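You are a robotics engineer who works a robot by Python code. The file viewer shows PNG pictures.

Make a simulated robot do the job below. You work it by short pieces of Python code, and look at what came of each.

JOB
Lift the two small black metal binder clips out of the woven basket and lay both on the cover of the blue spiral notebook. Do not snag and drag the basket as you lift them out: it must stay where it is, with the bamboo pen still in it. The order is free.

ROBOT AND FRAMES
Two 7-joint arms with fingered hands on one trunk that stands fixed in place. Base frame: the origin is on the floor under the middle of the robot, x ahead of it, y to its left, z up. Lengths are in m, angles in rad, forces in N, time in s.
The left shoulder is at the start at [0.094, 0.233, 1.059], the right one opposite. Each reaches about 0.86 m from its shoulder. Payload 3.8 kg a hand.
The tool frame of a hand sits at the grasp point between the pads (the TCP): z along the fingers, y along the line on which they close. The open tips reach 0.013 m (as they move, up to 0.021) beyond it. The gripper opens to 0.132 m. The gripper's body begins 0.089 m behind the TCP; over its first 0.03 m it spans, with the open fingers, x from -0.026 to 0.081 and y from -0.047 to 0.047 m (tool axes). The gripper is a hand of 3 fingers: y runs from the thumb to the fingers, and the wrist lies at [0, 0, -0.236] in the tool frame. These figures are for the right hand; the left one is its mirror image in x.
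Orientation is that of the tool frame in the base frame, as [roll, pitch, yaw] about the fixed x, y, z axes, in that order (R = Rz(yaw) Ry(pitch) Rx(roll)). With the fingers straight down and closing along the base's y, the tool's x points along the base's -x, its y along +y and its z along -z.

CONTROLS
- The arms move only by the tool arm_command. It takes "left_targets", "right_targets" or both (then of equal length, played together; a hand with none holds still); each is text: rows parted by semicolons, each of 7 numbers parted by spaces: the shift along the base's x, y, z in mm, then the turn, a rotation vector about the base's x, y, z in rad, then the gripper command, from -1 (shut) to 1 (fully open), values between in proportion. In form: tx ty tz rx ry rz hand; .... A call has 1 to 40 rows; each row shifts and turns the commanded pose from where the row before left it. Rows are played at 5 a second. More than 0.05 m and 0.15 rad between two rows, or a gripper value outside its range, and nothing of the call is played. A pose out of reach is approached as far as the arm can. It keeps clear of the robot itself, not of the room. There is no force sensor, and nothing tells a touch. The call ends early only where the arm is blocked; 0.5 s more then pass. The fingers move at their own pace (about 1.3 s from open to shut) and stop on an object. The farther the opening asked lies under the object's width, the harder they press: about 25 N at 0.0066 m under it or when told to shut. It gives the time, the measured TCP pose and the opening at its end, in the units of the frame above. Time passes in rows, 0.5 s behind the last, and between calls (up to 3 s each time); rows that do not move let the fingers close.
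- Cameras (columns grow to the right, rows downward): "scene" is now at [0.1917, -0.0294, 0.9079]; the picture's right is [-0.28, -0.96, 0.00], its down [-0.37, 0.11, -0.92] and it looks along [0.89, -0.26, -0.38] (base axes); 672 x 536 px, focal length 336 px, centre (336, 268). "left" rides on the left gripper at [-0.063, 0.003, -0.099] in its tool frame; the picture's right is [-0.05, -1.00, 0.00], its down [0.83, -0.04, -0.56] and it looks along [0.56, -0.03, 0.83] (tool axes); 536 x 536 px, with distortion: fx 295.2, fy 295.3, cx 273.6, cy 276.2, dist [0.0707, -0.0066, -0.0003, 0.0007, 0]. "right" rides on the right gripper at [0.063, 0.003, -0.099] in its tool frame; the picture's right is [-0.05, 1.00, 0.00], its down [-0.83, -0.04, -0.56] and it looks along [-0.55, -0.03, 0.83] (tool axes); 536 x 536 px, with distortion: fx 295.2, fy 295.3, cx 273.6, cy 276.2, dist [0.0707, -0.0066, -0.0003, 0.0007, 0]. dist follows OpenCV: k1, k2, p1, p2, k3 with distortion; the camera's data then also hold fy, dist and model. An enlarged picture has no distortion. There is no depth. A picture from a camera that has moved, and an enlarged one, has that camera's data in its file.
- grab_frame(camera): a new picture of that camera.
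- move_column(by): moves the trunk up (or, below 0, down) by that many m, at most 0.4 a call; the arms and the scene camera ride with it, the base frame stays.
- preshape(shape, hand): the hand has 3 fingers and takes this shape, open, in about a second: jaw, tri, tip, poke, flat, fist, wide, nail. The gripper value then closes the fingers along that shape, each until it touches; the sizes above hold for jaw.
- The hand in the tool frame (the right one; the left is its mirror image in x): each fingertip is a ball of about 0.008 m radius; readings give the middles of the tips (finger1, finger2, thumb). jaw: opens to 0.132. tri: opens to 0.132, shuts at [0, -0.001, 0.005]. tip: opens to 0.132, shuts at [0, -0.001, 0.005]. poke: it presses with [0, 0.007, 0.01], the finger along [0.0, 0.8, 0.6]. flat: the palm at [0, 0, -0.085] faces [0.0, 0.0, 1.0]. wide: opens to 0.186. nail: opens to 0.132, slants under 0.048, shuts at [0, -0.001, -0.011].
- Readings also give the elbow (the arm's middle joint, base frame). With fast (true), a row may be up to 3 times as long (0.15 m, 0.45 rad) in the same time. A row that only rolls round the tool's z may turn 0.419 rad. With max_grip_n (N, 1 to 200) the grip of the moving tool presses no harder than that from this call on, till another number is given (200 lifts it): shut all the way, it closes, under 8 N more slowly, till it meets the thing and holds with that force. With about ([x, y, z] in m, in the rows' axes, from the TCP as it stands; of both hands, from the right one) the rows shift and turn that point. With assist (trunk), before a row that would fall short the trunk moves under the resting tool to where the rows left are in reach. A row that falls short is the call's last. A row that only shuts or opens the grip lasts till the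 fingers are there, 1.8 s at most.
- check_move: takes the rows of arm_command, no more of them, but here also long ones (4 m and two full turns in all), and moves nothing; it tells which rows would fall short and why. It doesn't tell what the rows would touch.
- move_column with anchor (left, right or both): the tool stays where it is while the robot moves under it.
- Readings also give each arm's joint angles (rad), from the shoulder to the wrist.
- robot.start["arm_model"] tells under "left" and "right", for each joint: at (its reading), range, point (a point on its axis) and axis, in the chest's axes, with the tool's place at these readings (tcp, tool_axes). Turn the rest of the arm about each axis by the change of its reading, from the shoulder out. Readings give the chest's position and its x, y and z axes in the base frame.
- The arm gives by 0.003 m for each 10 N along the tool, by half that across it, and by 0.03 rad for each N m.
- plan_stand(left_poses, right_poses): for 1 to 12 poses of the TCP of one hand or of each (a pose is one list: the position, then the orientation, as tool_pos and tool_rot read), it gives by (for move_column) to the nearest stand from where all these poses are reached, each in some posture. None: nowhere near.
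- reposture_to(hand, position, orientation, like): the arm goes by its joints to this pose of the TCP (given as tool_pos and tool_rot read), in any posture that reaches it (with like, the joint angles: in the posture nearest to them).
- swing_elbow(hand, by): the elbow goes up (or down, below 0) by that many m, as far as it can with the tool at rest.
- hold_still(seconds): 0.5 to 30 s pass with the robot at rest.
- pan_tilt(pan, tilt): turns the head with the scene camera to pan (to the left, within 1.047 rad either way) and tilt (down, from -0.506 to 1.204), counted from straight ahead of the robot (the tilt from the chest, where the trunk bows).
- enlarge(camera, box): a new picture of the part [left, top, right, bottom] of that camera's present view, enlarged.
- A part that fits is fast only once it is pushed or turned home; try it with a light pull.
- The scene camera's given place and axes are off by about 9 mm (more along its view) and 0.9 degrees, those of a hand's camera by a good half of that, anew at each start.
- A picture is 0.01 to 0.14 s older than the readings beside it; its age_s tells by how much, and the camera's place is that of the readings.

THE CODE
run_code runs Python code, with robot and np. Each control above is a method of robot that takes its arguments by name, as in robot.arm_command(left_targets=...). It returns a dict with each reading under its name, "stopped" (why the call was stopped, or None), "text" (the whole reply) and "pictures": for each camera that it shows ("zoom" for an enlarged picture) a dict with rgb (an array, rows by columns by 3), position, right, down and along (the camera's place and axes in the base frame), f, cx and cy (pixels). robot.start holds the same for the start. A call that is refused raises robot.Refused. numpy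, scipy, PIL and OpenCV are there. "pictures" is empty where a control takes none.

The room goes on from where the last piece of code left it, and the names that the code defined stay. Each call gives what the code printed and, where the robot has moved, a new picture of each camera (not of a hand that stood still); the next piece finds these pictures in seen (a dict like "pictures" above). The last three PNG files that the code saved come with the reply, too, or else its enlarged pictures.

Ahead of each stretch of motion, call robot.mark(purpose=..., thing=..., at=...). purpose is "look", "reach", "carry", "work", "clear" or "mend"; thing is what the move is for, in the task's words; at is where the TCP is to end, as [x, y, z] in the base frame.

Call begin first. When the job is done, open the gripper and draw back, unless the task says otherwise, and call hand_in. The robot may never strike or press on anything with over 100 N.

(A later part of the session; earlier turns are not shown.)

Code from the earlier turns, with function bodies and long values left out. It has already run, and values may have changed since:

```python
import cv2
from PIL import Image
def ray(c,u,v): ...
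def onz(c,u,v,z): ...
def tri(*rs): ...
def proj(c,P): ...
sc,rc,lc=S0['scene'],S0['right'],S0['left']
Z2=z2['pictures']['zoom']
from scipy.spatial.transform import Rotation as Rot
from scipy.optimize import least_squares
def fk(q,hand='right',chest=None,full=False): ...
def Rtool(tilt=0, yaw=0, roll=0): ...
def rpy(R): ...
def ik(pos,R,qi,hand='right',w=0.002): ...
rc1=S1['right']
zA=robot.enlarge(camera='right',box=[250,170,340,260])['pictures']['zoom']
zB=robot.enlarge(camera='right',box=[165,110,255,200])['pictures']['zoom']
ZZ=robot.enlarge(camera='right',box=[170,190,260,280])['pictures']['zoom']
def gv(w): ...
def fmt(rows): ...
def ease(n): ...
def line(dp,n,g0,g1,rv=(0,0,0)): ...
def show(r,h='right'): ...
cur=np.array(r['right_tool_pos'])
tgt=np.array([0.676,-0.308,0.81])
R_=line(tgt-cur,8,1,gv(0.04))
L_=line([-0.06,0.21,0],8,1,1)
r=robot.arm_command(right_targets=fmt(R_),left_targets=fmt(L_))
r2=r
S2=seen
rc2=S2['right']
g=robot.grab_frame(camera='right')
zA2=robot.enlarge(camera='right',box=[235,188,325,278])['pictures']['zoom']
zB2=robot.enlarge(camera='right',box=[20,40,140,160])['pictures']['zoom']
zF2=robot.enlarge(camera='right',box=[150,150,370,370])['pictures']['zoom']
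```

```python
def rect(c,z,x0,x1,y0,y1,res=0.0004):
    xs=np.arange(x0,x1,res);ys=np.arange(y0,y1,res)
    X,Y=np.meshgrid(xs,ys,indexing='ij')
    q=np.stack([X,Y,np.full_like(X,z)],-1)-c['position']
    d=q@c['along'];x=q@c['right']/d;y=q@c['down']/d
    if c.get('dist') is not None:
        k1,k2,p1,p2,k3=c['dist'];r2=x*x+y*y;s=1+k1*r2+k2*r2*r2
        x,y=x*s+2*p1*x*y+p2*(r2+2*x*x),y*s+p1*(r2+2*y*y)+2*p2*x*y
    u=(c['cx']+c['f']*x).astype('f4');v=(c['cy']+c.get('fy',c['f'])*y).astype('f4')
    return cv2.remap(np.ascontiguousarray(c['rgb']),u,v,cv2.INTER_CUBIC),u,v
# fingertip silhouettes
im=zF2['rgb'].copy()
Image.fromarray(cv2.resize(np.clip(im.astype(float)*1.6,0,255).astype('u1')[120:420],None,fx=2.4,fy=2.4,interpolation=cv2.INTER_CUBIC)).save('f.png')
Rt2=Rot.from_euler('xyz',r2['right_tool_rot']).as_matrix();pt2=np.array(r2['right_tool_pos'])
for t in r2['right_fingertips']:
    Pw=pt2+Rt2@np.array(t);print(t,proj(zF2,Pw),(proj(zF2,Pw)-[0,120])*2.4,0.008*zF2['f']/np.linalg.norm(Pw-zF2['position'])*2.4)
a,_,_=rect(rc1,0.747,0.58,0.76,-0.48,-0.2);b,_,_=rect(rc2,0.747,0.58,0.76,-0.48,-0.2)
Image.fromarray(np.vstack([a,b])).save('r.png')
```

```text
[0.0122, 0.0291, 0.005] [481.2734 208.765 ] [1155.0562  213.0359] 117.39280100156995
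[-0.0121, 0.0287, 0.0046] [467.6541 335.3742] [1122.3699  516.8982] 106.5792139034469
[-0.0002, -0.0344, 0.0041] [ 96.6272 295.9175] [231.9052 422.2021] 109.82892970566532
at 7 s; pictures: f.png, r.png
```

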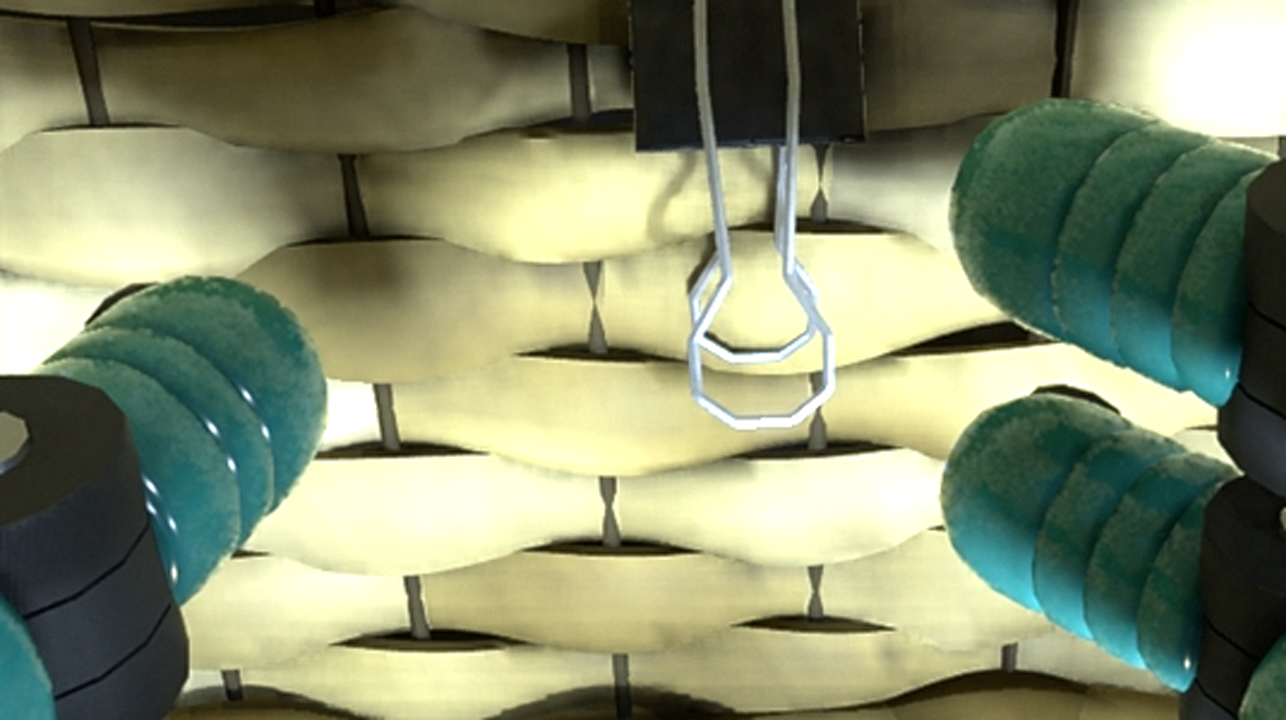

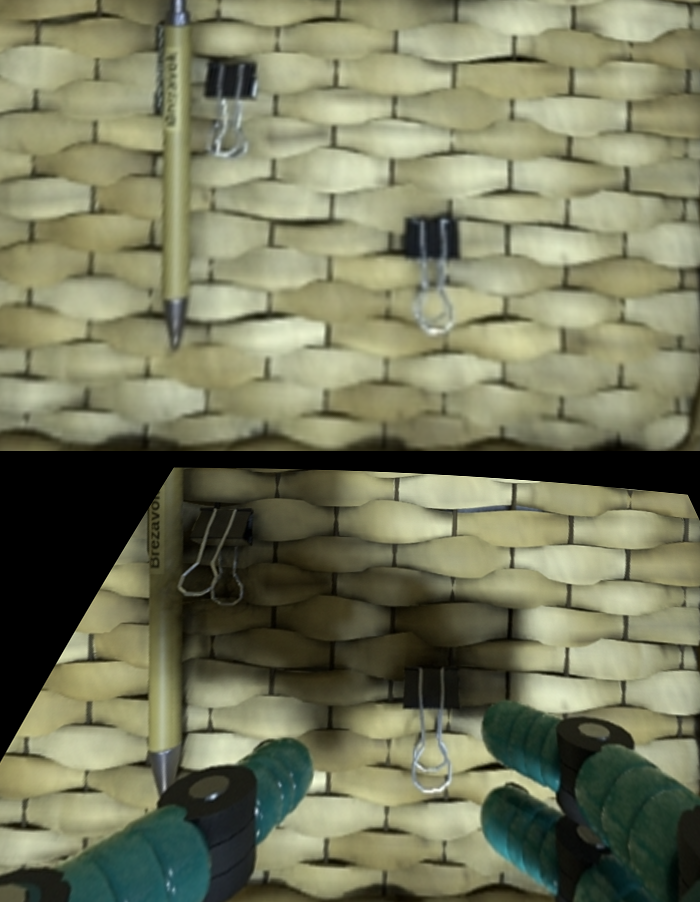

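```python
c=robot.check_move(right_targets=f"0 0 0 0 0 0 {gv(0.04)}");print({k:v for k,v in c.items() if k!='pictures'})
# undistorted crops of the open fingertips from the earlier picture
def crop(c,box,s,gain=1.6):
    l,t,rr,b=box
    return cv2.resize(np.clip(c['rgb'][t:b,l:rr].astype(float)*gain,0,255).astype('u1'),None,fx=s,fy=s,interpolation=cv2.INTER_CUBIC)
Image.fromarray(np.hstack([crop(rc,(40,195,130,325),6,2.2),crop(rc,(405,195,495,325),6,2.2)])).save('f.png')
s=robot.start
Rs=Rot.from_euler('xyz',s['right_tool_rot']).as_matrix();ps=np.array(s['right_tool_pos'])
for t in s['right_fingertips']:
    Pw=ps+Rs@np.array(t);uv=proj(rc,Pw);print(t,uv,((uv[0]-(40 if uv[0]<200 else 315))*6,(uv[1]-195)*6))
print(Rs.T@(rc['position']-ps),Rs.T@rc['right'],Rs.T@rc['down'],Rs.T@rc['along'])
print(Rt2.T@(rc2['position']-pt2),Rt2.T@rc2['right'],Rt2.T@rc2['down'],Rt2.T@rc2['along'])
```

```text
{'stopped': None, 'text': 'every row is in reach\nright fingertips at the last pose, as now bent (base frame): [[0.665, -0.282, 0.806], [0.689, -0.282, 0.806], [0.677, -0.339, 0.806]]', 'every row is in reach': '', 'right fingertips at the last pose, as now bent (base frame)': [[0.665, -0.282, 0.806], [0.689, -0.282, 0.806], [0.677, -0.339, 0.806]]}
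[0.0117, 0.0737, 0.0048] [469.8243 226.0746] (np.float64(928.9460458270684), np.float64(186.44742199085647))
[-0.0121, 0.0739, 0.0055] [450.6519 278.325 ] (np.float64(813.9111067707491), np.float64(499.94987835845586))
[-0.0001, -0.0745, 0.0041] [ 88.4397 271.2857] (np.float64(290.638395607633), np.float64(457.71424247677464))
[ 0.0623  0.0038 -0.0989] [-0.0512  0.9986  0.0001] [-0.8308 -0.0426 -0.5549] [-0.5542 -0.0285  0.8319]
[ 0.0641  0.0033 -0.0987] [-0.0523  0.9986 -0.0005] [-0.8315 -0.0439 -0.5538] [-0.5531 -0.0287  0.8327]
at 7 s; pictures: scene, f.png
```

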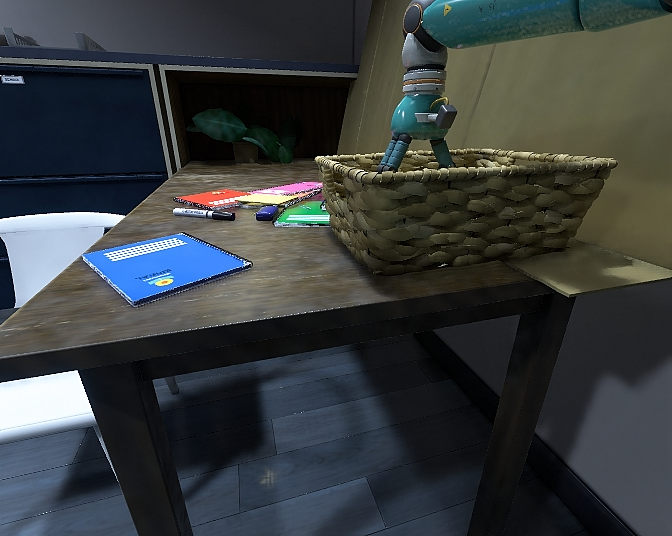

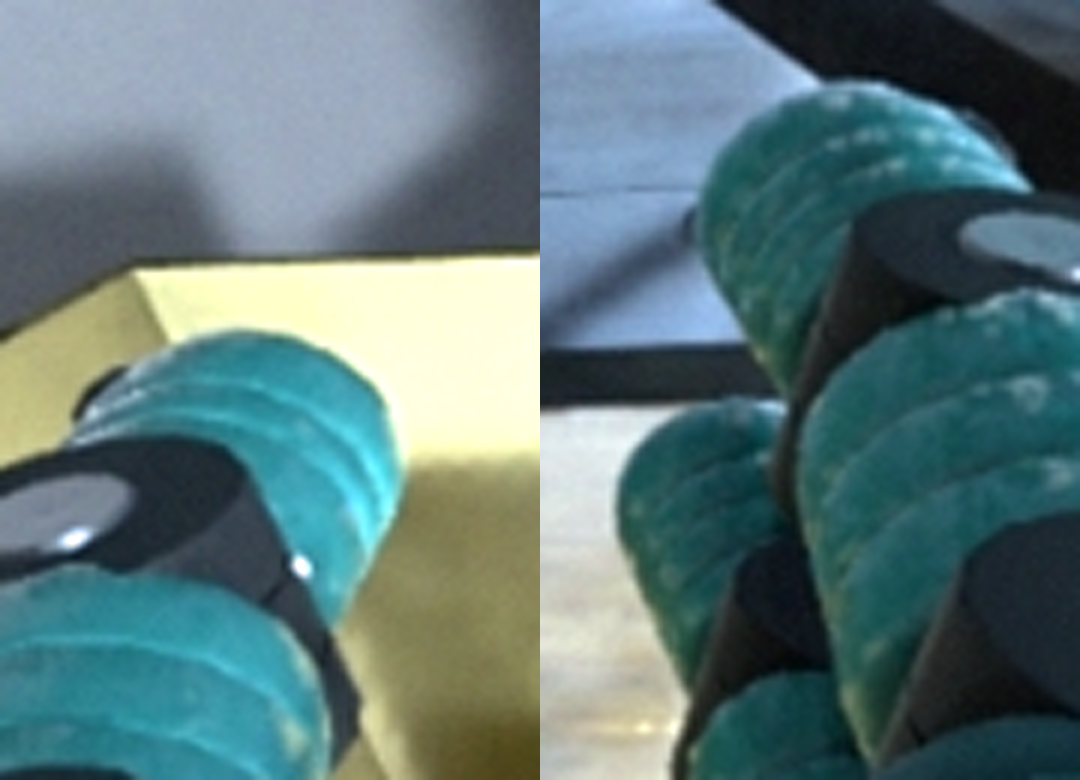

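```python
def hp(a):
    g=cv2.cvtColor(a,cv2.COLOR_RGB2GRAY).astype('f4');g=np.log(g+8)
    return cv2.GaussianBlur(g,(0,0),1.5)-cv2.GaussianBlur(g,(0,0),8)
def matches(c1,c2,box,z=0.747,step=30,W=22,Sr=16,thr=0.7,res=0.0004):
    a,ua,va=rect(c1,z,*box,res=res);b,ub,vb=rect(c2,z,*box,res=res)
    A,B=hp(a),hp(b);out=[]
    for i in range(W+Sr,A.shape[0]-W-Sr,step):
        for j in range(W+Sr,A.shape[1]-W-Sr,step):
            if a[i-W:i+W,j-W:j+W].sum(-1).min()==0 or b[i-W-Sr:i+W+Sr,j-W-Sr:j+W+Sr].sum(-1).min()==0: continue
            m=cv2.matchTemplate(B[i-W-Sr:i+W+Sr+1,j-W-Sr:j+W+Sr+1],A[i-W:i+W+1,j-W:j+W+1],cv2.TM_CCOEFF_NORMED)
            _,mx,_,(dj,di)=cv2.minMaxLoc(m)
            if mx>thr and 0<di<2*Sr and 0<dj<2*Sr:
                fi=di+0.5*(m[di-1,dj]-m[di+1,dj])/(m[di-1,dj]-2*mx+m[di+1,dj]);fj=dj+0.5*(m[di,dj-1]-m[di,dj+1])/(m[di,dj-1]-2*mx+m[di,dj+1])
                p=(float(j+fj-Sr),float(i+fi-Sr))
                out.append([(c1,ua[i,j],va[i,j]),(c2,cv2.getRectSubPix(ub,(1,1),p)[0,0],cv2.getRectSubPix(vb,(1,1),p)[0,0])])
    return out
M12=matches(rc1,rc2,(0.58,0.76,-0.48,-0.2));print(len(M12))
M01=matches(Z2,rc1,(0.68,0.78,-0.39,-0.23),step=20,thr=0.6);print(len(M01))
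LA={'fl':[(zA,211,174),(zA2,135,55)],'fr':[(zA,322,170),(zA2,369,45)],'bl':[(Z2,233,210),(zA,215,252),(zA2,143,225)],'br':[(Z2,313,207),(zA,325,246),(zA2,375,213)],
'ut':[(Z2,277,312),(zA,278,381),(zA2,272,498)],'lt':[(Z2,270,245),(zA,268,364),(zA2,265,432)],'nl':[(Z2,266,260),(zA,260,312),(zA2,235,352)],'nr':[(Z2,287,259),(zA,290,311),(zA2,298,348)]}
LB={'fl':[(zB,249,202),(zB2,148,77)],'fr':[(zB,361,196),(zB2,364,66)],'bl':[(zB,253,283),(zB2,159,228)],'br':[(zB,365,277),(zB2,366,219)],'brb':[(zB,371,284),(zB2,415,246)],
'ut':[(zB,313,412),(zB2,262,466)],'lt':[(zB,335,417),(zB2,397,499)],'nl':[(zB,295,345),(zB2,232,340)],'nr':[(zB,327,343),(zB2,290,338)]}
def cal(c,x):
    B=np.array([c['right'],c['down'],c['along']]).T
    B2=B@Rot.from_rotvec(x[3:6]).as_matrix()
    d=dict(c);d['position']=c['position']+B@x[:3];d['right'],d['down'],d['along']=B2.T
    return d
FT=[(rc,40+263/6,195+449/6,ps+Rs@np.array(s['right_fingertips'][2])),(rc,315+852/6,195+210/6,ps+Rs@np.array(s['right_fingertips'][0])),(rc,315+749/6,195+511/6,ps+Rs@np.array(s['right_fingertips'][1])),
(zF2,213/2.4,120+391/2.4,np.array([0.677,-0.339,0.806])),(zF2,1063/2.4,120+211/2.4,np.array([0.665,-0.282,0.806])),(zF2,1044/2.4,120+497/2.4,np.array([0.689,-0.282,0.806]))]
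def vid(c): return int(np.argmin([np.linalg.norm(c['position']-k['position']) for k in VIEWS]))
VIEWS=[rc,rc1,rc2]
def calv(c,x):
    i=vid(c);return cal(c,x[:6]+x[6+6*i:12+6*i])
def res(x,tracks):
    out=[]
    for t,w in tracks:
        rs=[ray(calv(c,x),u,v) for c,u,v in t];p,_=tri(*rs)
        for (o,d) in rs: out+=list(np.cross(p-o,d)/np.linalg.norm(p-o)/w)
    for c,u,v,Pw in FT:
        o,d=ray(calv(c,x),u,v);out+=list(np.cross(Pw-o,d)/0.0007)
    out+=list(x[:3]/0.004)+list(x[3:6]/0.006)
    for i in range(len(VIEWS)): out+=list(x[6+6*i:9+6*i]/0.0006)+list(x[9+6*i:12+6*i]/0.002)
    return np.array(out)
tracks=[(t,0.001) for t in list(LA.values())+list(LB.values())]+[(t,0.002) for t in M12[::2]+M01[::2]]
sol=least_squares(res,np.zeros(24),args=(tracks,),loss='soft_l1',x_scale=0.003)
X=sol.x;print(X.reshape(-1,6),sol.cost,len(sol.fun))
def T(t,x=None): return tri(*[ray(calv(c,X if x is None else x),u,v) for c,u,v in t])
for n,L in (('A',LA),('B',LB)):
    for k,t in L.items(): print(n,k,*T(t))
F=np.array([T(t)[0] for t in M12]);print('floor z',np.percentile(F[:,2],[5,25,50,75,95]))
for c,u,v,Pw in FT: print(proj(calv(c,X),Pw)-[u,v])
```

```text
138
102
[[ 0.0029 -0.0002 -0.0012 -0.0057  0.0083 -0.0099]
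 [-0.0005 -0.0005 -0.0004 -0.0003 -0.0003 -0.0003]
 [-0.     -0.0002  0.0001  0.0004 -0.0001 -0.0006]
 [ 0.0008  0.0016  0.0003 -0.0005  0.0011  0.0004]] 55.20080683763967 882
A fl [ 0.6658 -0.3131  0.756 ] [0.0001, 0.0001]
A fr [ 0.6626 -0.2929  0.7655] [0.0002, 0.0002]
A bl [ 0.6791 -0.3129  0.7624] [0.0001, 0.0001, 0.0002]
A br [ 0.6789 -0.2921  0.7623] [0.0001, 0.0001, 0.0001]
A ut [ 0.6984 -0.3023  0.7791] [0.0002, 0.0001, 0.0001]
A lt [ 0.7069 -0.3026  0.7535] [0.0001, 0.0002, 0.0001]
A nl [ 0.6878 -0.305   0.7713] [0.0001, 0.0, 0.0001]
A nr [ 0.6878 -0.2994  0.7711] [0.0001, 0.0001, 0.0001]
B fl [ 0.606  -0.3908  0.7573] [0.0001, 0.0001]
B fr [ 0.606  -0.3719  0.7557] [0.0001, 0.0001]
B bl [ 0.6174 -0.3908  0.7642] [0.0, 0.0]
B br [ 0.6174 -0.3718  0.7642] [0.0001, 0.0001]
B brb [ 0.6203 -0.3721  0.7554] [0.0001, 0.0001]
B ut [ 0.6355 -0.3812  0.7779] [0.0001, 0.0001]
B lt [ 0.6431 -0.3818  0.7548] [0.0, 0.0]
B nl [ 0.6261 -0.3839  0.771 ] [0.0001, 0.0001]
B nr [ 0.6261 -0.3784  0.7713] [0.0, 0.0]
floor z [0.7457 0.7478 0.7493 0.7513 0.7596]
[-2.5528 -0.5921]
[ 0.1206 -0.9105]
[-0.9553 -0.3464]
[11.333   1.4827]
[ 0.944  -0.4997]
[-0.6493  3.6315]
at 7 s; pictures: none, as the robot has not moved
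```

```python
cmdp=np.array([0.6765,-0.3085,0.810])
tgt=np.array([0.6723,-0.3035,0.769]);psi=0.335
robot.mark(purpose='reach',thing='first binder clip',at=[0.6723,-0.3035,0.766])
R_=line(tgt-cmdp,6,gv(0.04),gv(0.031),rv=(0,0,psi))+[[0,0,0,0,0,0,gv(0.031)]]
print(robot.check_move(right_targets=fmt(R_))['text'])
r=robot.arm_command(right_targets=fmt(R_));show(r);r3=r;cmdp=tgt.copy()
zA3=robot.enlarge(camera='right',box=[190,190,350,350])['pictures']['zoom']
```

```text
every row is in reach
right fingertips at the last pose, as now bent (base frame): [[0.653, -0.283, 0.765], [0.675, -0.275, 0.765], [0.683, -0.333, 0.765]]
stopped None t 8.5
  tool_pos [0.6727, -0.3041, 0.7672]
  tool_rot [-3.141, -0.007, -2.81]
  width 0.0299
  shape tip
  fingertips [[0.0117, 0.0234, 0.0044], [-0.0124, 0.0241, 0.0047], [-0.0009, -0.0251, 0.0045]]
  joint angles [1.772, 0.922, -1.124, 0.878, -1.677, 1.543, 1.581]
at 8 s; pictures: scene, right, 042_zoom.png
```

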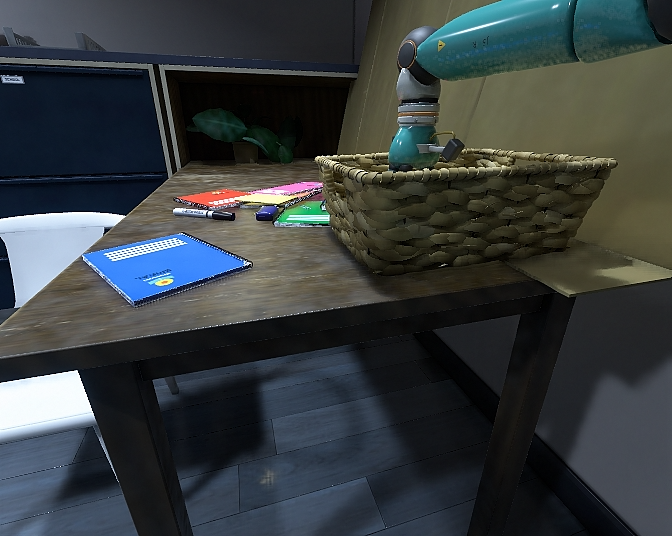

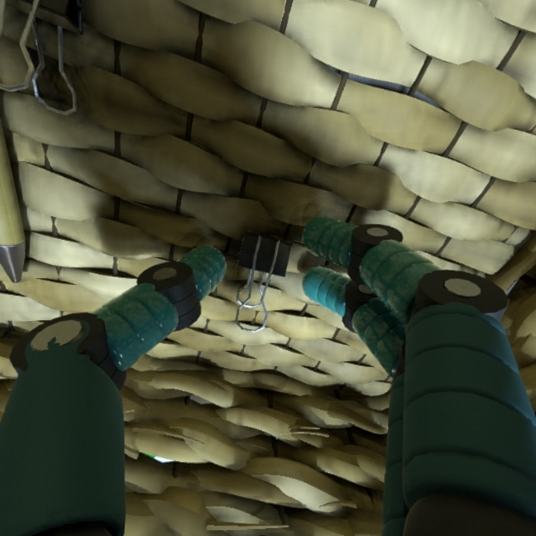

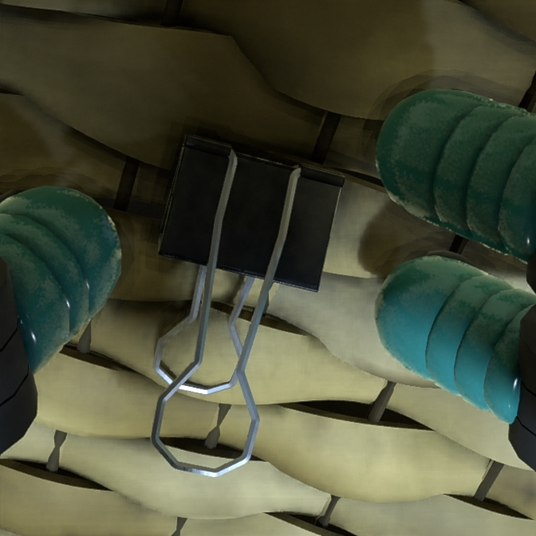

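```python
rc3=seen['right'];VIEWS=[rc,rc1,rc2,zA3]
print(zA3['position'],rc3['position'])
for k,uv in {'fl':(186,134),'fr':(346,177),'bl':(159,255),'br':(318,291),'ut':(199,472),'lt':(191,389),'nl':(199,361),'nr':(241,371)}.items(): LA[k]=[t for t in LA[k] if t[0] is not zA3]+[(zA3,*uv)]
def tips(r,h='right'):
    R=Rot.from_euler('xyz',r[h+'_tool_rot']).as_matrix();return [np.array(r[h+'_tool_pos'])+R@np.array(t) for t in r[h+'_fingertips']]
t3=tips(r3);print(t3)
FT=FT[:3]+[(zA3,440,153,t3[0]),(zA3,433,314,t3[1]),(zA3,56,250,t3[2])]
M23=matches(rc2,rc3,(0.60,0.76,-0.42,-0.22),z=0.75,thr=0.8);print(len(M23))
tracks=[(t,0.001) for t in list(LA.values())+list(LB.values())]+[(t,0.002) for t in M12[::3]+M01[::3]+M23[::2]]
sol=least_squares(res,np.r_[X,np.zeros(6)],args=(tracks,),loss='soft_l1',x_scale=0.003)
X=sol.x;print(X.reshape(-1,6),sol.cost,len(sol.fun))
for n,L in (('A',LA),('B',LB)):
    for k,t in L.items(): print(n,k,*T(t))
for c,u,v,Pw in FT: print(proj(calv(c,X),Pw)-[u,v])
```

```text
[ 0.6139 -0.3188  0.8682] [ 0.6139 -0.3188  0.8682]
[array([ 0.654 , -0.2858,  0.7629]), array([ 0.6765, -0.2773,  0.7624]), array([ 0.6817, -0.3276,  0.7627])]
47
[[ 0.0019 -0.0012 -0.0027 -0.0051  0.0058 -0.008 ]
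 [ 0.0002  0.0002 -0.     -0.0007  0.0004 -0.0002]
 [-0.0001 -0.0003  0.0002  0.0005  0.0003 -0.0017]
 [ 0.0005  0.0014  0.0003 -0.0007  0.0006 -0.0002]
 [-0.0007 -0.0011 -0.0009  0.0005 -0.0008  0.0014]] 49.51338616662228 816
A fl [ 0.6643 -0.3148  0.7551] [0.0002, 0.0001, 0.0001]
A fr [ 0.6644 -0.2936  0.7552] [0.0003, 0.0002, 0.0002]
A bl [ 0.6767 -0.3145  0.7642] [0.0001, 0.0002, 0.0001, 0.0003]
A br [ 0.6765 -0.2938  0.764 ] [0.0001, 0.0001, 0.0001, 0.0001]
A ut [ 0.6957 -0.3039  0.7809] [0.0003, 0.0001, 0.0, 0.0004]
A lt [ 0.7043 -0.3043  0.7553] [0.0001, 0.0002, 0.0001, 0.0001]
A nl [ 0.6853 -0.3066  0.7729] [0.0001, 0.0, 0.0001, 0.0001]
A nr [ 0.6854 -0.3011  0.7727] [0.0001, 0.0001, 0.0001, 0.0001]
B fl [ 0.6039 -0.3922  0.7581] [0.0001, 0.0001]
B fr [ 0.604  -0.3734  0.7564] [0.0001, 0.0001]
B bl [ 0.6153 -0.3922  0.7649] [0.0, 0.0]
B br [ 0.6154 -0.3732  0.7648] [0.0001, 0.0001]
B brb [ 0.6182 -0.3736  0.756 ] [0.0001, 0.0001]
B ut [ 0.6334 -0.3827  0.7786] [0.0, 0.0]
B lt [ 0.641  -0.3833  0.7556] [0.0, 0.0]
B nl [ 0.624  -0.3853  0.7718] [0.0001, 0.0001]
B nr [ 0.624  -0.3799  0.772 ] [0.0, 0.0]
[0.8155 0.6584]
[ 0.1285 -0.0878]
[-0.6473  0.0399]
[-0.4466 -3.5704]
[ 2.8884 -0.8122]
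[-4.9814  3.9629]
at 8 s; pictures: none, as the robot has not moved
```

```python
g=gv(0.031)
rows=[[-3.2,-0.9,0,0,0,0,g],[0,0,0,0,0,0,g],[0,0,0,0,0,0,-1],[0,0,0,0,0,0,-1]]
r=robot.arm_command(right_targets=fmt(rows),max_grip_n=7);show(r);cmdp=cmdp+[-0.0032,-0.0009,0];r4=r
zA4=robot.enlarge(camera='right',box=[190,190,350,350])['pictures']['zoom']
```

```text
stopped None t 10.2
  tool_pos [0.6704, -0.3034, 0.7676]
  tool_rot [3.141, -0.004, -2.813]
  width 0.0102
  shape tip
  fingertips [[0.0123, 0.0067, 0.0052], [-0.0118, 0.0173, 0.005], [-0.0001, -0.0174, 0.0045]]
  joint angles [1.765, 0.939, -1.122, 0.909, -1.674, 1.543, 1.595]
at 10 s; pictures: scene, right, 045_zoom.png
```

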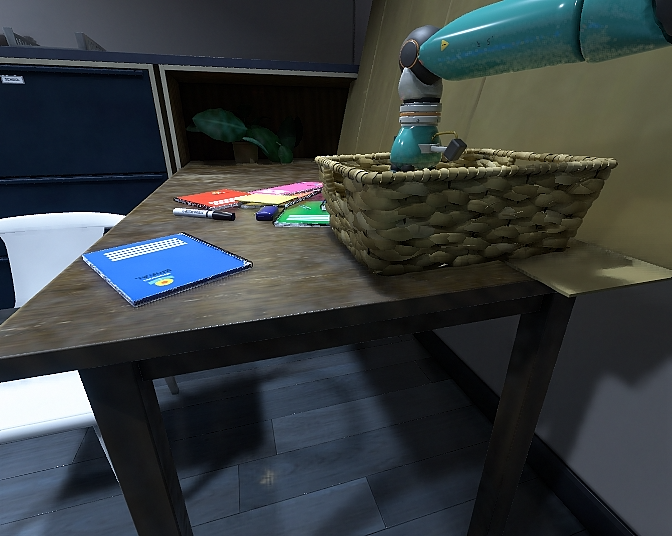

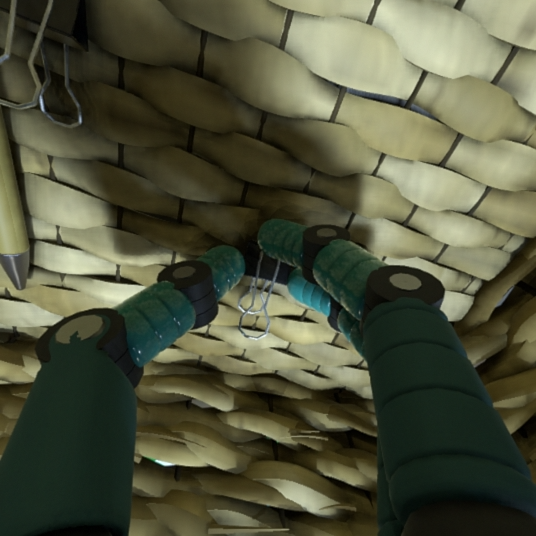

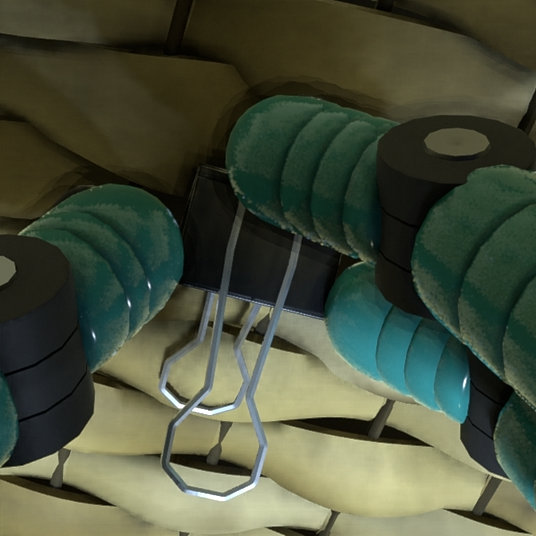

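```python
robot.mark(purpose='carry',thing='first binder clip',at=[0.62,0.07,0.76])
rows=[[0,0,dz,0,0,0,-1] for dz in (5,8,8,14,20,26,26,20,10)]
print(robot.check_move(right_targets=fmt(rows)+'; -35 200 0 0 0 0 -1; -15 175 -100 0 0 0 -1; 0 0 -45 0 0 0 -1')['text'])
r=robot.arm_command(right_targets=fmt(rows));show(r);cmdp=cmdp+[0,0,0.137];r5=r
zA5=robot.enlarge(camera='right',box=[190,190,350,350])['pictures']['zoom']
```

```text
every row is in reach
right fingertips at the last pose, as now bent (base frame): [[0.606, 0.072, 0.756], [0.625, 0.091, 0.756], [0.625, 0.055, 0.757]]
stopped None t 12.5
  tool_pos [0.6702, -0.3039, 0.9063]
  tool_rot [-3.141, 0.001, -2.806]
  width 0.0
  shape tip
  fingertips [[0.0116, 0.0026, 0.0053], [-0.0123, 0.0041, 0.0043], [0.0004, -0.0037, 0.0026]]
  joint angles [1.984, 0.981, -1.094, 0.878, -1.641, 1.775, 1.578]
at 12 s; pictures: scene, right, 049_zoom.png
```

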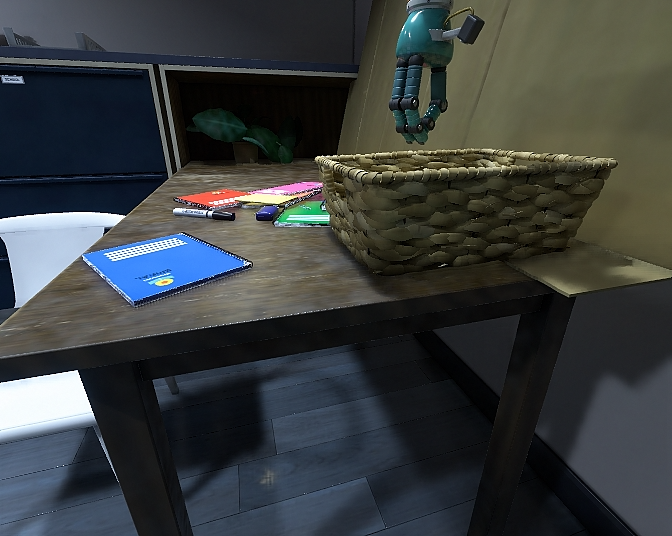

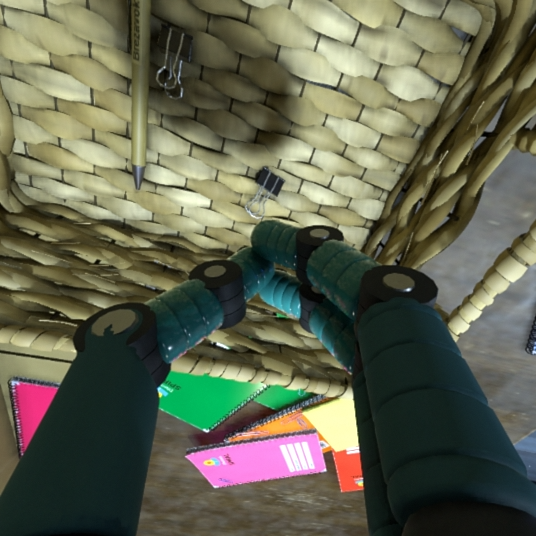

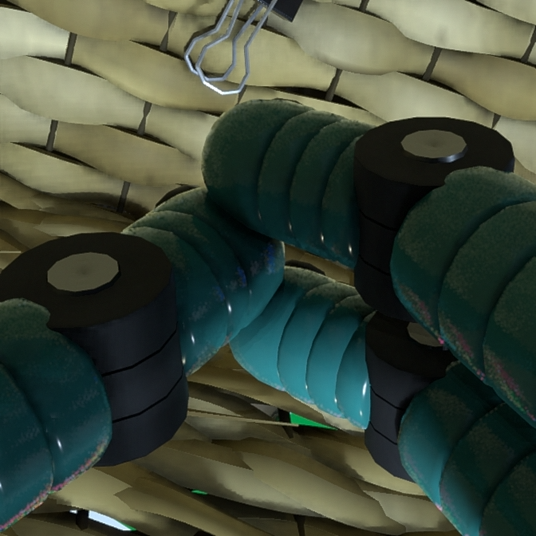

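```python
rc5=seen['right']
zs=robot.enlarge(camera='scene',box=[365,65,477,155])['pictures']['zoom']
zA6=robot.enlarge(camera='right',box=[220,148,310,238])['pictures']['zoom']
zB6=robot.enlarge(camera='right',box=[115,12,215,112])['pictures']['zoom']
Image.fromarray(np.clip(zs['rgb'].astype(float)*1.8,0,255).astype('u1')).save('a.png')
Image.fromarray(zA6['rgb']).save('b.png');Image.fromarray(np.clip(zB6['rgb'].astype(float)*1.5,0,255).astype('u1')).save('c.png')
```

```text
at 12 s; pictures: a.png, b.png, c.png
```

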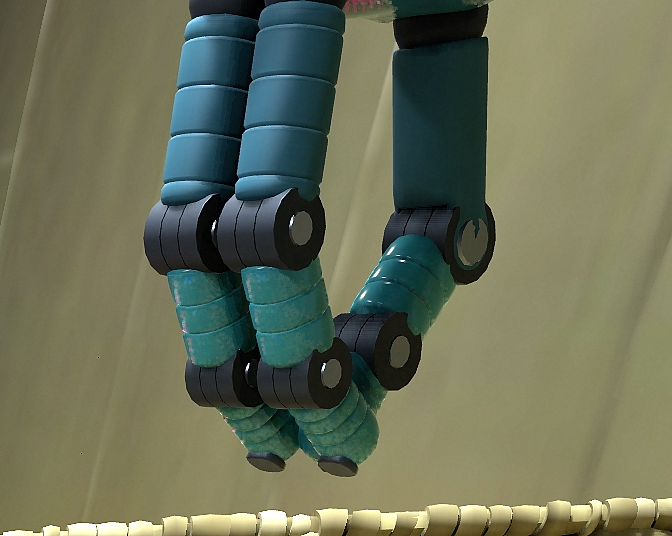

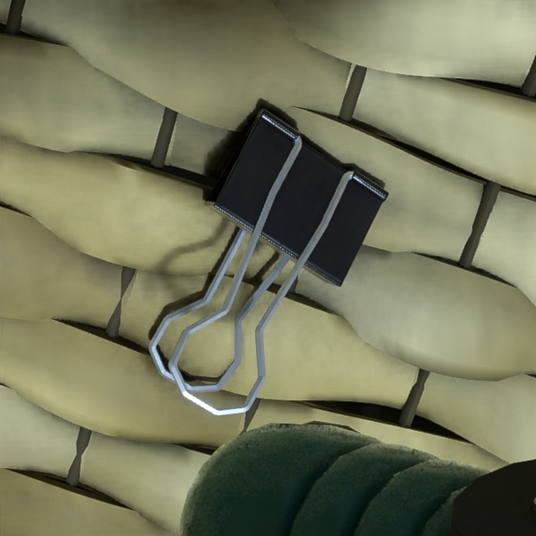

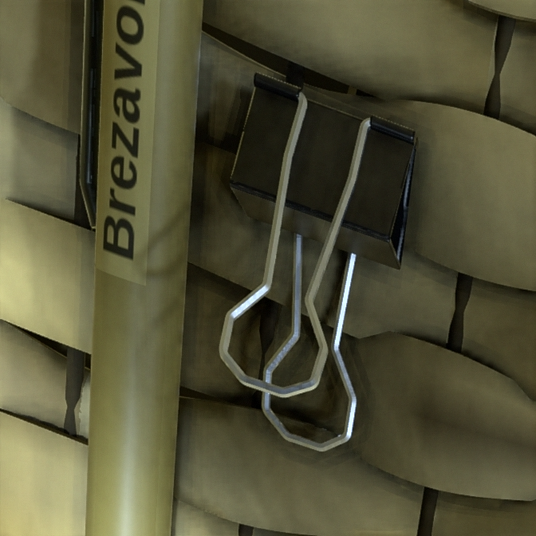

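```python
VIEWS=[rc,rc1,rc2,zA3,rc5]
for k,uv in {'fl':(254,74),'fr':(417,133),'bl':(230,183),'br':(391,240),'brb':(400,268),'ut':(266,390),'lt':(305,444),'nl':(268,287),'nr':(310,303)}.items(): LB[k]=[t for t in LB[k] if t[0] is not zB6]+[(zB6,*uv)]
M25=matches(rc2,rc5,(0.60,0.76,-0.45,-0.20),z=0.75,thr=0.75);M15=matches(rc1,rc5,(0.58,0.76,-0.48,-0.20),z=0.75,thr=0.75);print(len(M25),len(M15))
tracks=[(t,0.001) for t in list(LA.values())+list(LB.values())]+[(t,0.002) for t in M12[::4]+M01[::4]+M23[::3]+M25[::4]+M15[::5]]
sol=least_squares(res,np.r_[X,np.zeros(6)],args=(tracks,),loss='soft_l1',x_scale=0.003)
X=sol.x;print(X.reshape(-1,6),sol.cost,len(sol.fun))
PA={k:T(t)[0] for k,t in LA.items()};PB={k:T(t)[0] for k,t in LB.items()}
for n,L in (('A',LA),('B',LB)):
    for k,t in L.items(): print(n,k,*T(t))
c6=calv(zA6,X)
for k,uv in {'fl':(263,109),'fr':(388,194),'bl':(212,205),'br':(340,287),'ut':(200,402),'lt':(172,381),'nl':(228,311),'nr':(260,331)}.items(): print(k,onz(c6,*uv,PA[k][2]))
cb=calv(zB6,X)
for uv in [(203,0),(187,250),(170,530),(94,290),(85,530)]: print('pen',onz(cb,*uv,0.760))
print('pen tip',T([(ZZ,259,323),(rc2,114,281),(rc5,138,191),(rc3,14,284)]))
```

```text
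109 198
[[ 0.002  -0.0012 -0.0026 -0.0046  0.0064 -0.0067]
 [ 0.0001  0.0002  0.     -0.0006  0.0001 -0.0005]
 [-0.0002 -0.0001  0.0002  0.0003 -0.0003 -0.0022]
 [ 0.0004  0.0015  0.0005 -0.0011  0.0005 -0.0006]
 [-0.0009 -0.001  -0.0006  0.0006 -0.0008  0.0015]
 [ 0.0004 -0.0001 -0.0004  0.0003  0.0011  0.001 ]] 63.20418863431742 1095
A fl [ 0.6647 -0.3147  0.7545] [0.0002, 0.0001, 0.0001]
A fr [ 0.6648 -0.2935  0.7546] [0.0003, 0.0002, 0.0002]
A bl [ 0.6771 -0.3144  0.7636] [0.0001, 0.0002, 0.0001, 0.0002]
A br [ 0.6769 -0.2937  0.7635] [0.0002, 0.0001, 0.0001, 0.0001]
A ut [ 0.6962 -0.3038  0.7803] [0.0004, 0.0001, 0.0, 0.0004]
A lt [ 0.7048 -0.3042  0.7546] [0.0001, 0.0002, 0.0001, 0.0001]
A nl [ 0.6857 -0.3066  0.7723] [0.0001, 0.0, 0.0001, 0.0001]
A nr [ 0.6858 -0.3011  0.7721] [0.0001, 0.0002, 0.0001, 0.0001]
B fl [ 0.6041 -0.3924  0.7574] [0.0003, 0.0, 0.0002]
B fr [ 0.6042 -0.3734  0.7559] [0.0001, 0.0001, 0.0001]
B bl [ 0.6155 -0.3922  0.7646] [0.0, 0.0, 0.0001]
B br [ 0.6155 -0.3731  0.7647] [0.0001, 0.0001, 0.0001]
B brb [ 0.6184 -0.3736  0.7557] [0.0001, 0.0001, 0.0]
B ut [ 0.6336 -0.3825  0.7784] [0.0002, 0.0001, 0.0003]
B lt [ 0.6412 -0.3832  0.7553] [0.0001, 0.0001, 0.0002]
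B nl [ 0.6241 -0.3851  0.7718] [0.0002, 0.0, 0.0002]
B nr [ 0.6241 -0.3799  0.7717] [0.0, 0.0, 0.0001]
fl [ 0.6666 -0.3083  0.7545]
fr [ 0.6726 -0.2882  0.7546]
bl [ 0.6786 -0.312   0.7636]
br [ 0.6846 -0.2917  0.7635]
ut [ 0.6999 -0.3072  0.7803]
lt [ 0.7086 -0.3107  0.7546]
nl [ 0.6893 -0.3064  0.7723]
nr [ 0.6909 -0.3015  0.7721]
pen [ 0.5992 -0.3981  0.76  ]
pen [ 0.6239 -0.3981  0.76  ]
pen [ 0.656  -0.3981  0.76  ]
pen [ 0.6314 -0.409   0.76  ]
pen [ 0.6593 -0.409   0.76  ]
pen tip (array([ 0.7124, -0.4025,  0.7631]), [0.0005, 0.0028, 0.0015, 0.0008])
at 12 s; pictures: none, as the robot has not moved
```

```python
robot.mark(purpose='mend',thing='first binder clip',at=[0.691,-0.3006,0.767])
tgt=np.array([0.6905,-0.3006,0.769]);psi_new=-0.288
dp=tgt-cmdp;g=gv(0.0265)
n=9;e=ease(n);rows=[]
sxy=np.clip(e/0.75,0,1);sg=np.clip(e/0.6,0,1)
for i in range(n):
    d=sxy[i+1]-sxy[i]
    rows.append([dp[0]*1000*d,dp[1]*1000*d,dp[2]*1000*(e[i+1]-e[i]),0,0,(psi_new-psi)*d,1+(g-1)*sg[i+1]])
rows.append([0,0,0,0,0,0,g])
print(np.array(rows))
c=robot.check_move(right_targets=fmt(rows));print(c['text'])
if 'every row' in c['text']:
    robot.preshape(shape='jaw',hand='right')
    r=robot.arm_command(right_targets=fmt(rows));show(r);r7=r;cmdp=tgt.copy();psi=psi_new
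    zA7=robot.enlarge(camera='right',box=[190,180,350,340])['pictures']['zoom']
```

```text
[[  2.0744   0.3684  -9.9602   0.       0.      -0.0604   0.8063]
 [  2.8964   0.5143 -13.9067   0.       0.      -0.0843   0.5359]
 [  3.4835   0.6186 -16.7257   0.       0.      -0.1014   0.2106]
 [  3.8358   0.6811 -18.417    0.       0.      -0.1117  -0.1475]
 [  3.9532   0.702  -18.9808   0.       0.      -0.1151  -0.5166]
 [  3.8358   0.6811 -18.417    0.       0.      -0.1117  -0.5985]
 [  1.321    0.2346 -16.7257   0.       0.      -0.0385  -0.5985]
 [  0.       0.     -13.9067   0.       0.      -0.      -0.5985]
 [  0.       0.      -9.9602   0.       0.      -0.      -0.5985]
 [  0.       0.       0.       0.       0.       0.      -0.5985]]
every row is in reach
right fingertips at the last pose, as now bent (base frame): [[0.68, -0.294, 0.764], [0.703, -0.3, 0.765], [0.69, -0.304, 0.766]]
stopped None t 15.9
  tool_pos [0.6927, -0.3, 0.768]
  tool_rot [3.14, -0.002, 2.853]
  width 0.0297
  shape jaw
  fingertips [[0.0122, 0.0196, 0.0048], [-0.0111, 0.0203, 0.0054], [0.0002, -0.0257, 0.0043]]
  joint angles [1.813, 0.829, -1.121, 0.684, -1.698, 1.539, 2.103]
at 16 s; pictures: scene, right, 057_zoom.png
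```

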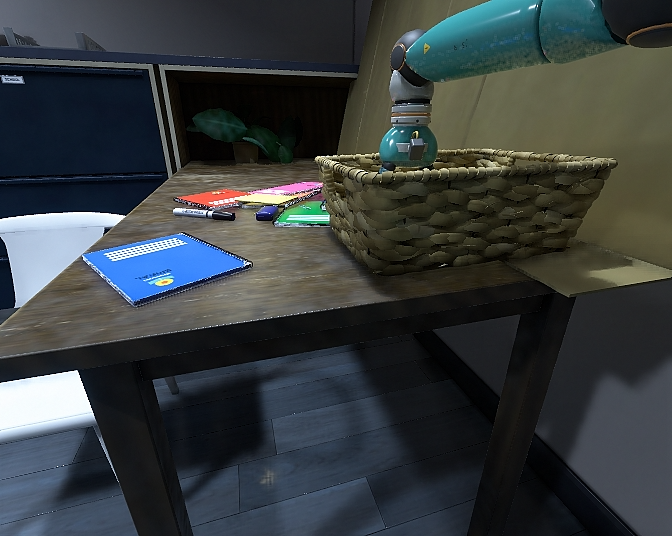

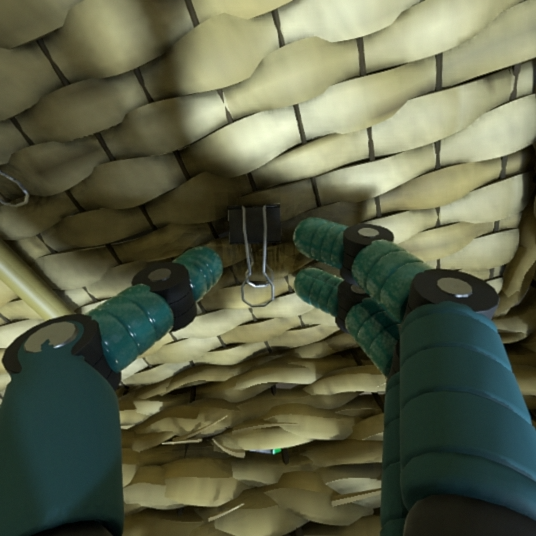

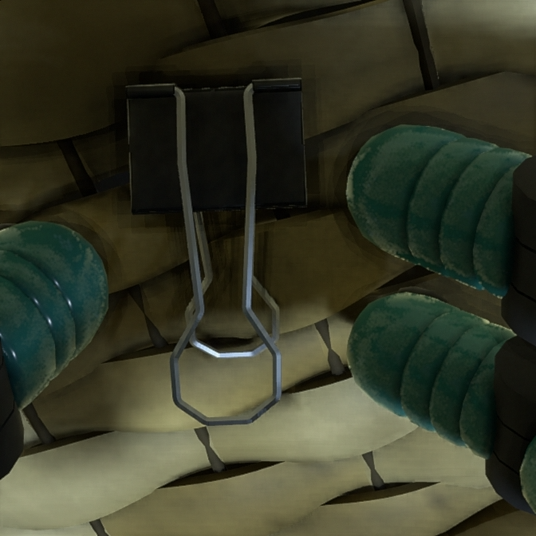

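```python
rc7=seen['right']
zk=robot.enlarge(camera='right',box=[110,130,410,430])['pictures']['zoom']
Image.fromarray(cv2.resize(np.clip(zk['rgb'].astype(float)*1.8,0,255).astype('u1'),None,fx=2,fy=2,interpolation=cv2.INTER_CUBIC)).save('a.png')
def toolcam(c):
    # camera in the tool frame, from nominal mount plus fitted error
    d=dict(c);d['position']=np.array([0.063,0.003,-0.099]);d['right']=np.array([-0.0518,0.9986,0.0]);d['down']=np.array([-0.831,-0.0432,-0.5545]);d['along']=np.array([-0.5538,-0.0286,0.8322])
    return cal(d,X[:6])
def onx(c,u,v,x):
    o,d=ray(c,u,v);return o+d*(x-o[0])/d[0]
tc=toolcam(rc7)
for hw in (0.009,0.011):
    print('finger knuckle',onx(tc,368,232,0.012+hw),'thumb knuckle',onx(tc,160,274,hw),'mid',onx(tc,455,288,0.012+hw),onx(tc,50,337,hw))
def pnp(c,model,uvs):
    obj=np.array([model[k] for k in uvs]);ctr=obj.mean(0)
    def f(x):
        Pw=Rot.from_rotvec(x[3:]).apply(obj-ctr)+ctr+x[:3]
        return np.concatenate([proj(c,p)-np.array(uv) for p,uv in zip(Pw,uvs.values())])
    return obj,ctr,f
uv7={'fl':(126,86),'fr':(301,78),'bl':(132,214),'br':(306,208),'ut':(228,421),'lt':(234,355),'nl':(201,312),'nr':(248,309)}
R7=Rot.from_euler('xyz',r7['right_tool_rot']).as_matrix();p7=np.array(r7['right_tool_pos'])
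def clip_in_tool(c,model,uvs,R,p):
    mt={k:R.T@(v-p) for k,v in model.items()}
    obj,ctr,f=pnp(toolcam(c),mt,uvs)
    s=least_squares(f,np.zeros(6),x_scale=[0.001]*3+[0.05]*3)
    Pw=Rot.from_rotvec(s.x[3:]).apply(obj-ctr)+ctr+s.x[:3]
    print('rms px',np.sqrt(np.mean(s.fun**2)))
    return dict(zip(uvs,Pw))
C7=clip_in_tool(zA7,PA,uv7,R7,p7)
for k,v in C7.items(): print(k,v*1000,p7+R7@v)
t=toolcam(zA7)
for tp in r7['right_fingertips']: print(proj(t,tp))
```

```text
finger knuckle [ 0.021   0.0348 -0.0104] thumb knuckle [ 0.009  -0.0372 -0.0128] mid [ 0.021   0.0465 -0.0425] [ 0.009  -0.0567 -0.0419]
finger knuckle [ 0.023   0.0334 -0.0145] thumb knuckle [ 0.011  -0.0357 -0.0159] mid [ 0.023   0.0447 -0.0451] [ 0.011  -0.0545 -0.044 ]
rms px 1.2493752476771478
fl [ 22.8362 -15.0082  14.3499] [ 0.6665 -0.3079  0.7537]
fr [22.6513  6.1551 14.6594] [ 0.6727 -0.2876  0.7534]
bl [ 10.4356 -14.7018   5.2872] [ 0.6785 -0.3111  0.7627]
br [10.5473  6.0733  5.7555] [ 0.6843 -0.2912  0.7623]
ut [ -8.6558  -3.875  -11.2712] [ 0.6999 -0.3062  0.7792]
lt [-17.2908  -4.7766  14.3872] [ 0.7079 -0.3095  0.7536]
nl [ 1.826  -6.7167 -3.3132] [ 0.689  -0.3059  0.7713]
nr [ 1.6933 -1.2062 -3.0246] [ 0.6907 -0.3007  0.771 ]
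[420.8348 191.1295]
[419.1824 349.3856]
[ 53.724  294.0077]
at 16 s; pictures: a.png
```

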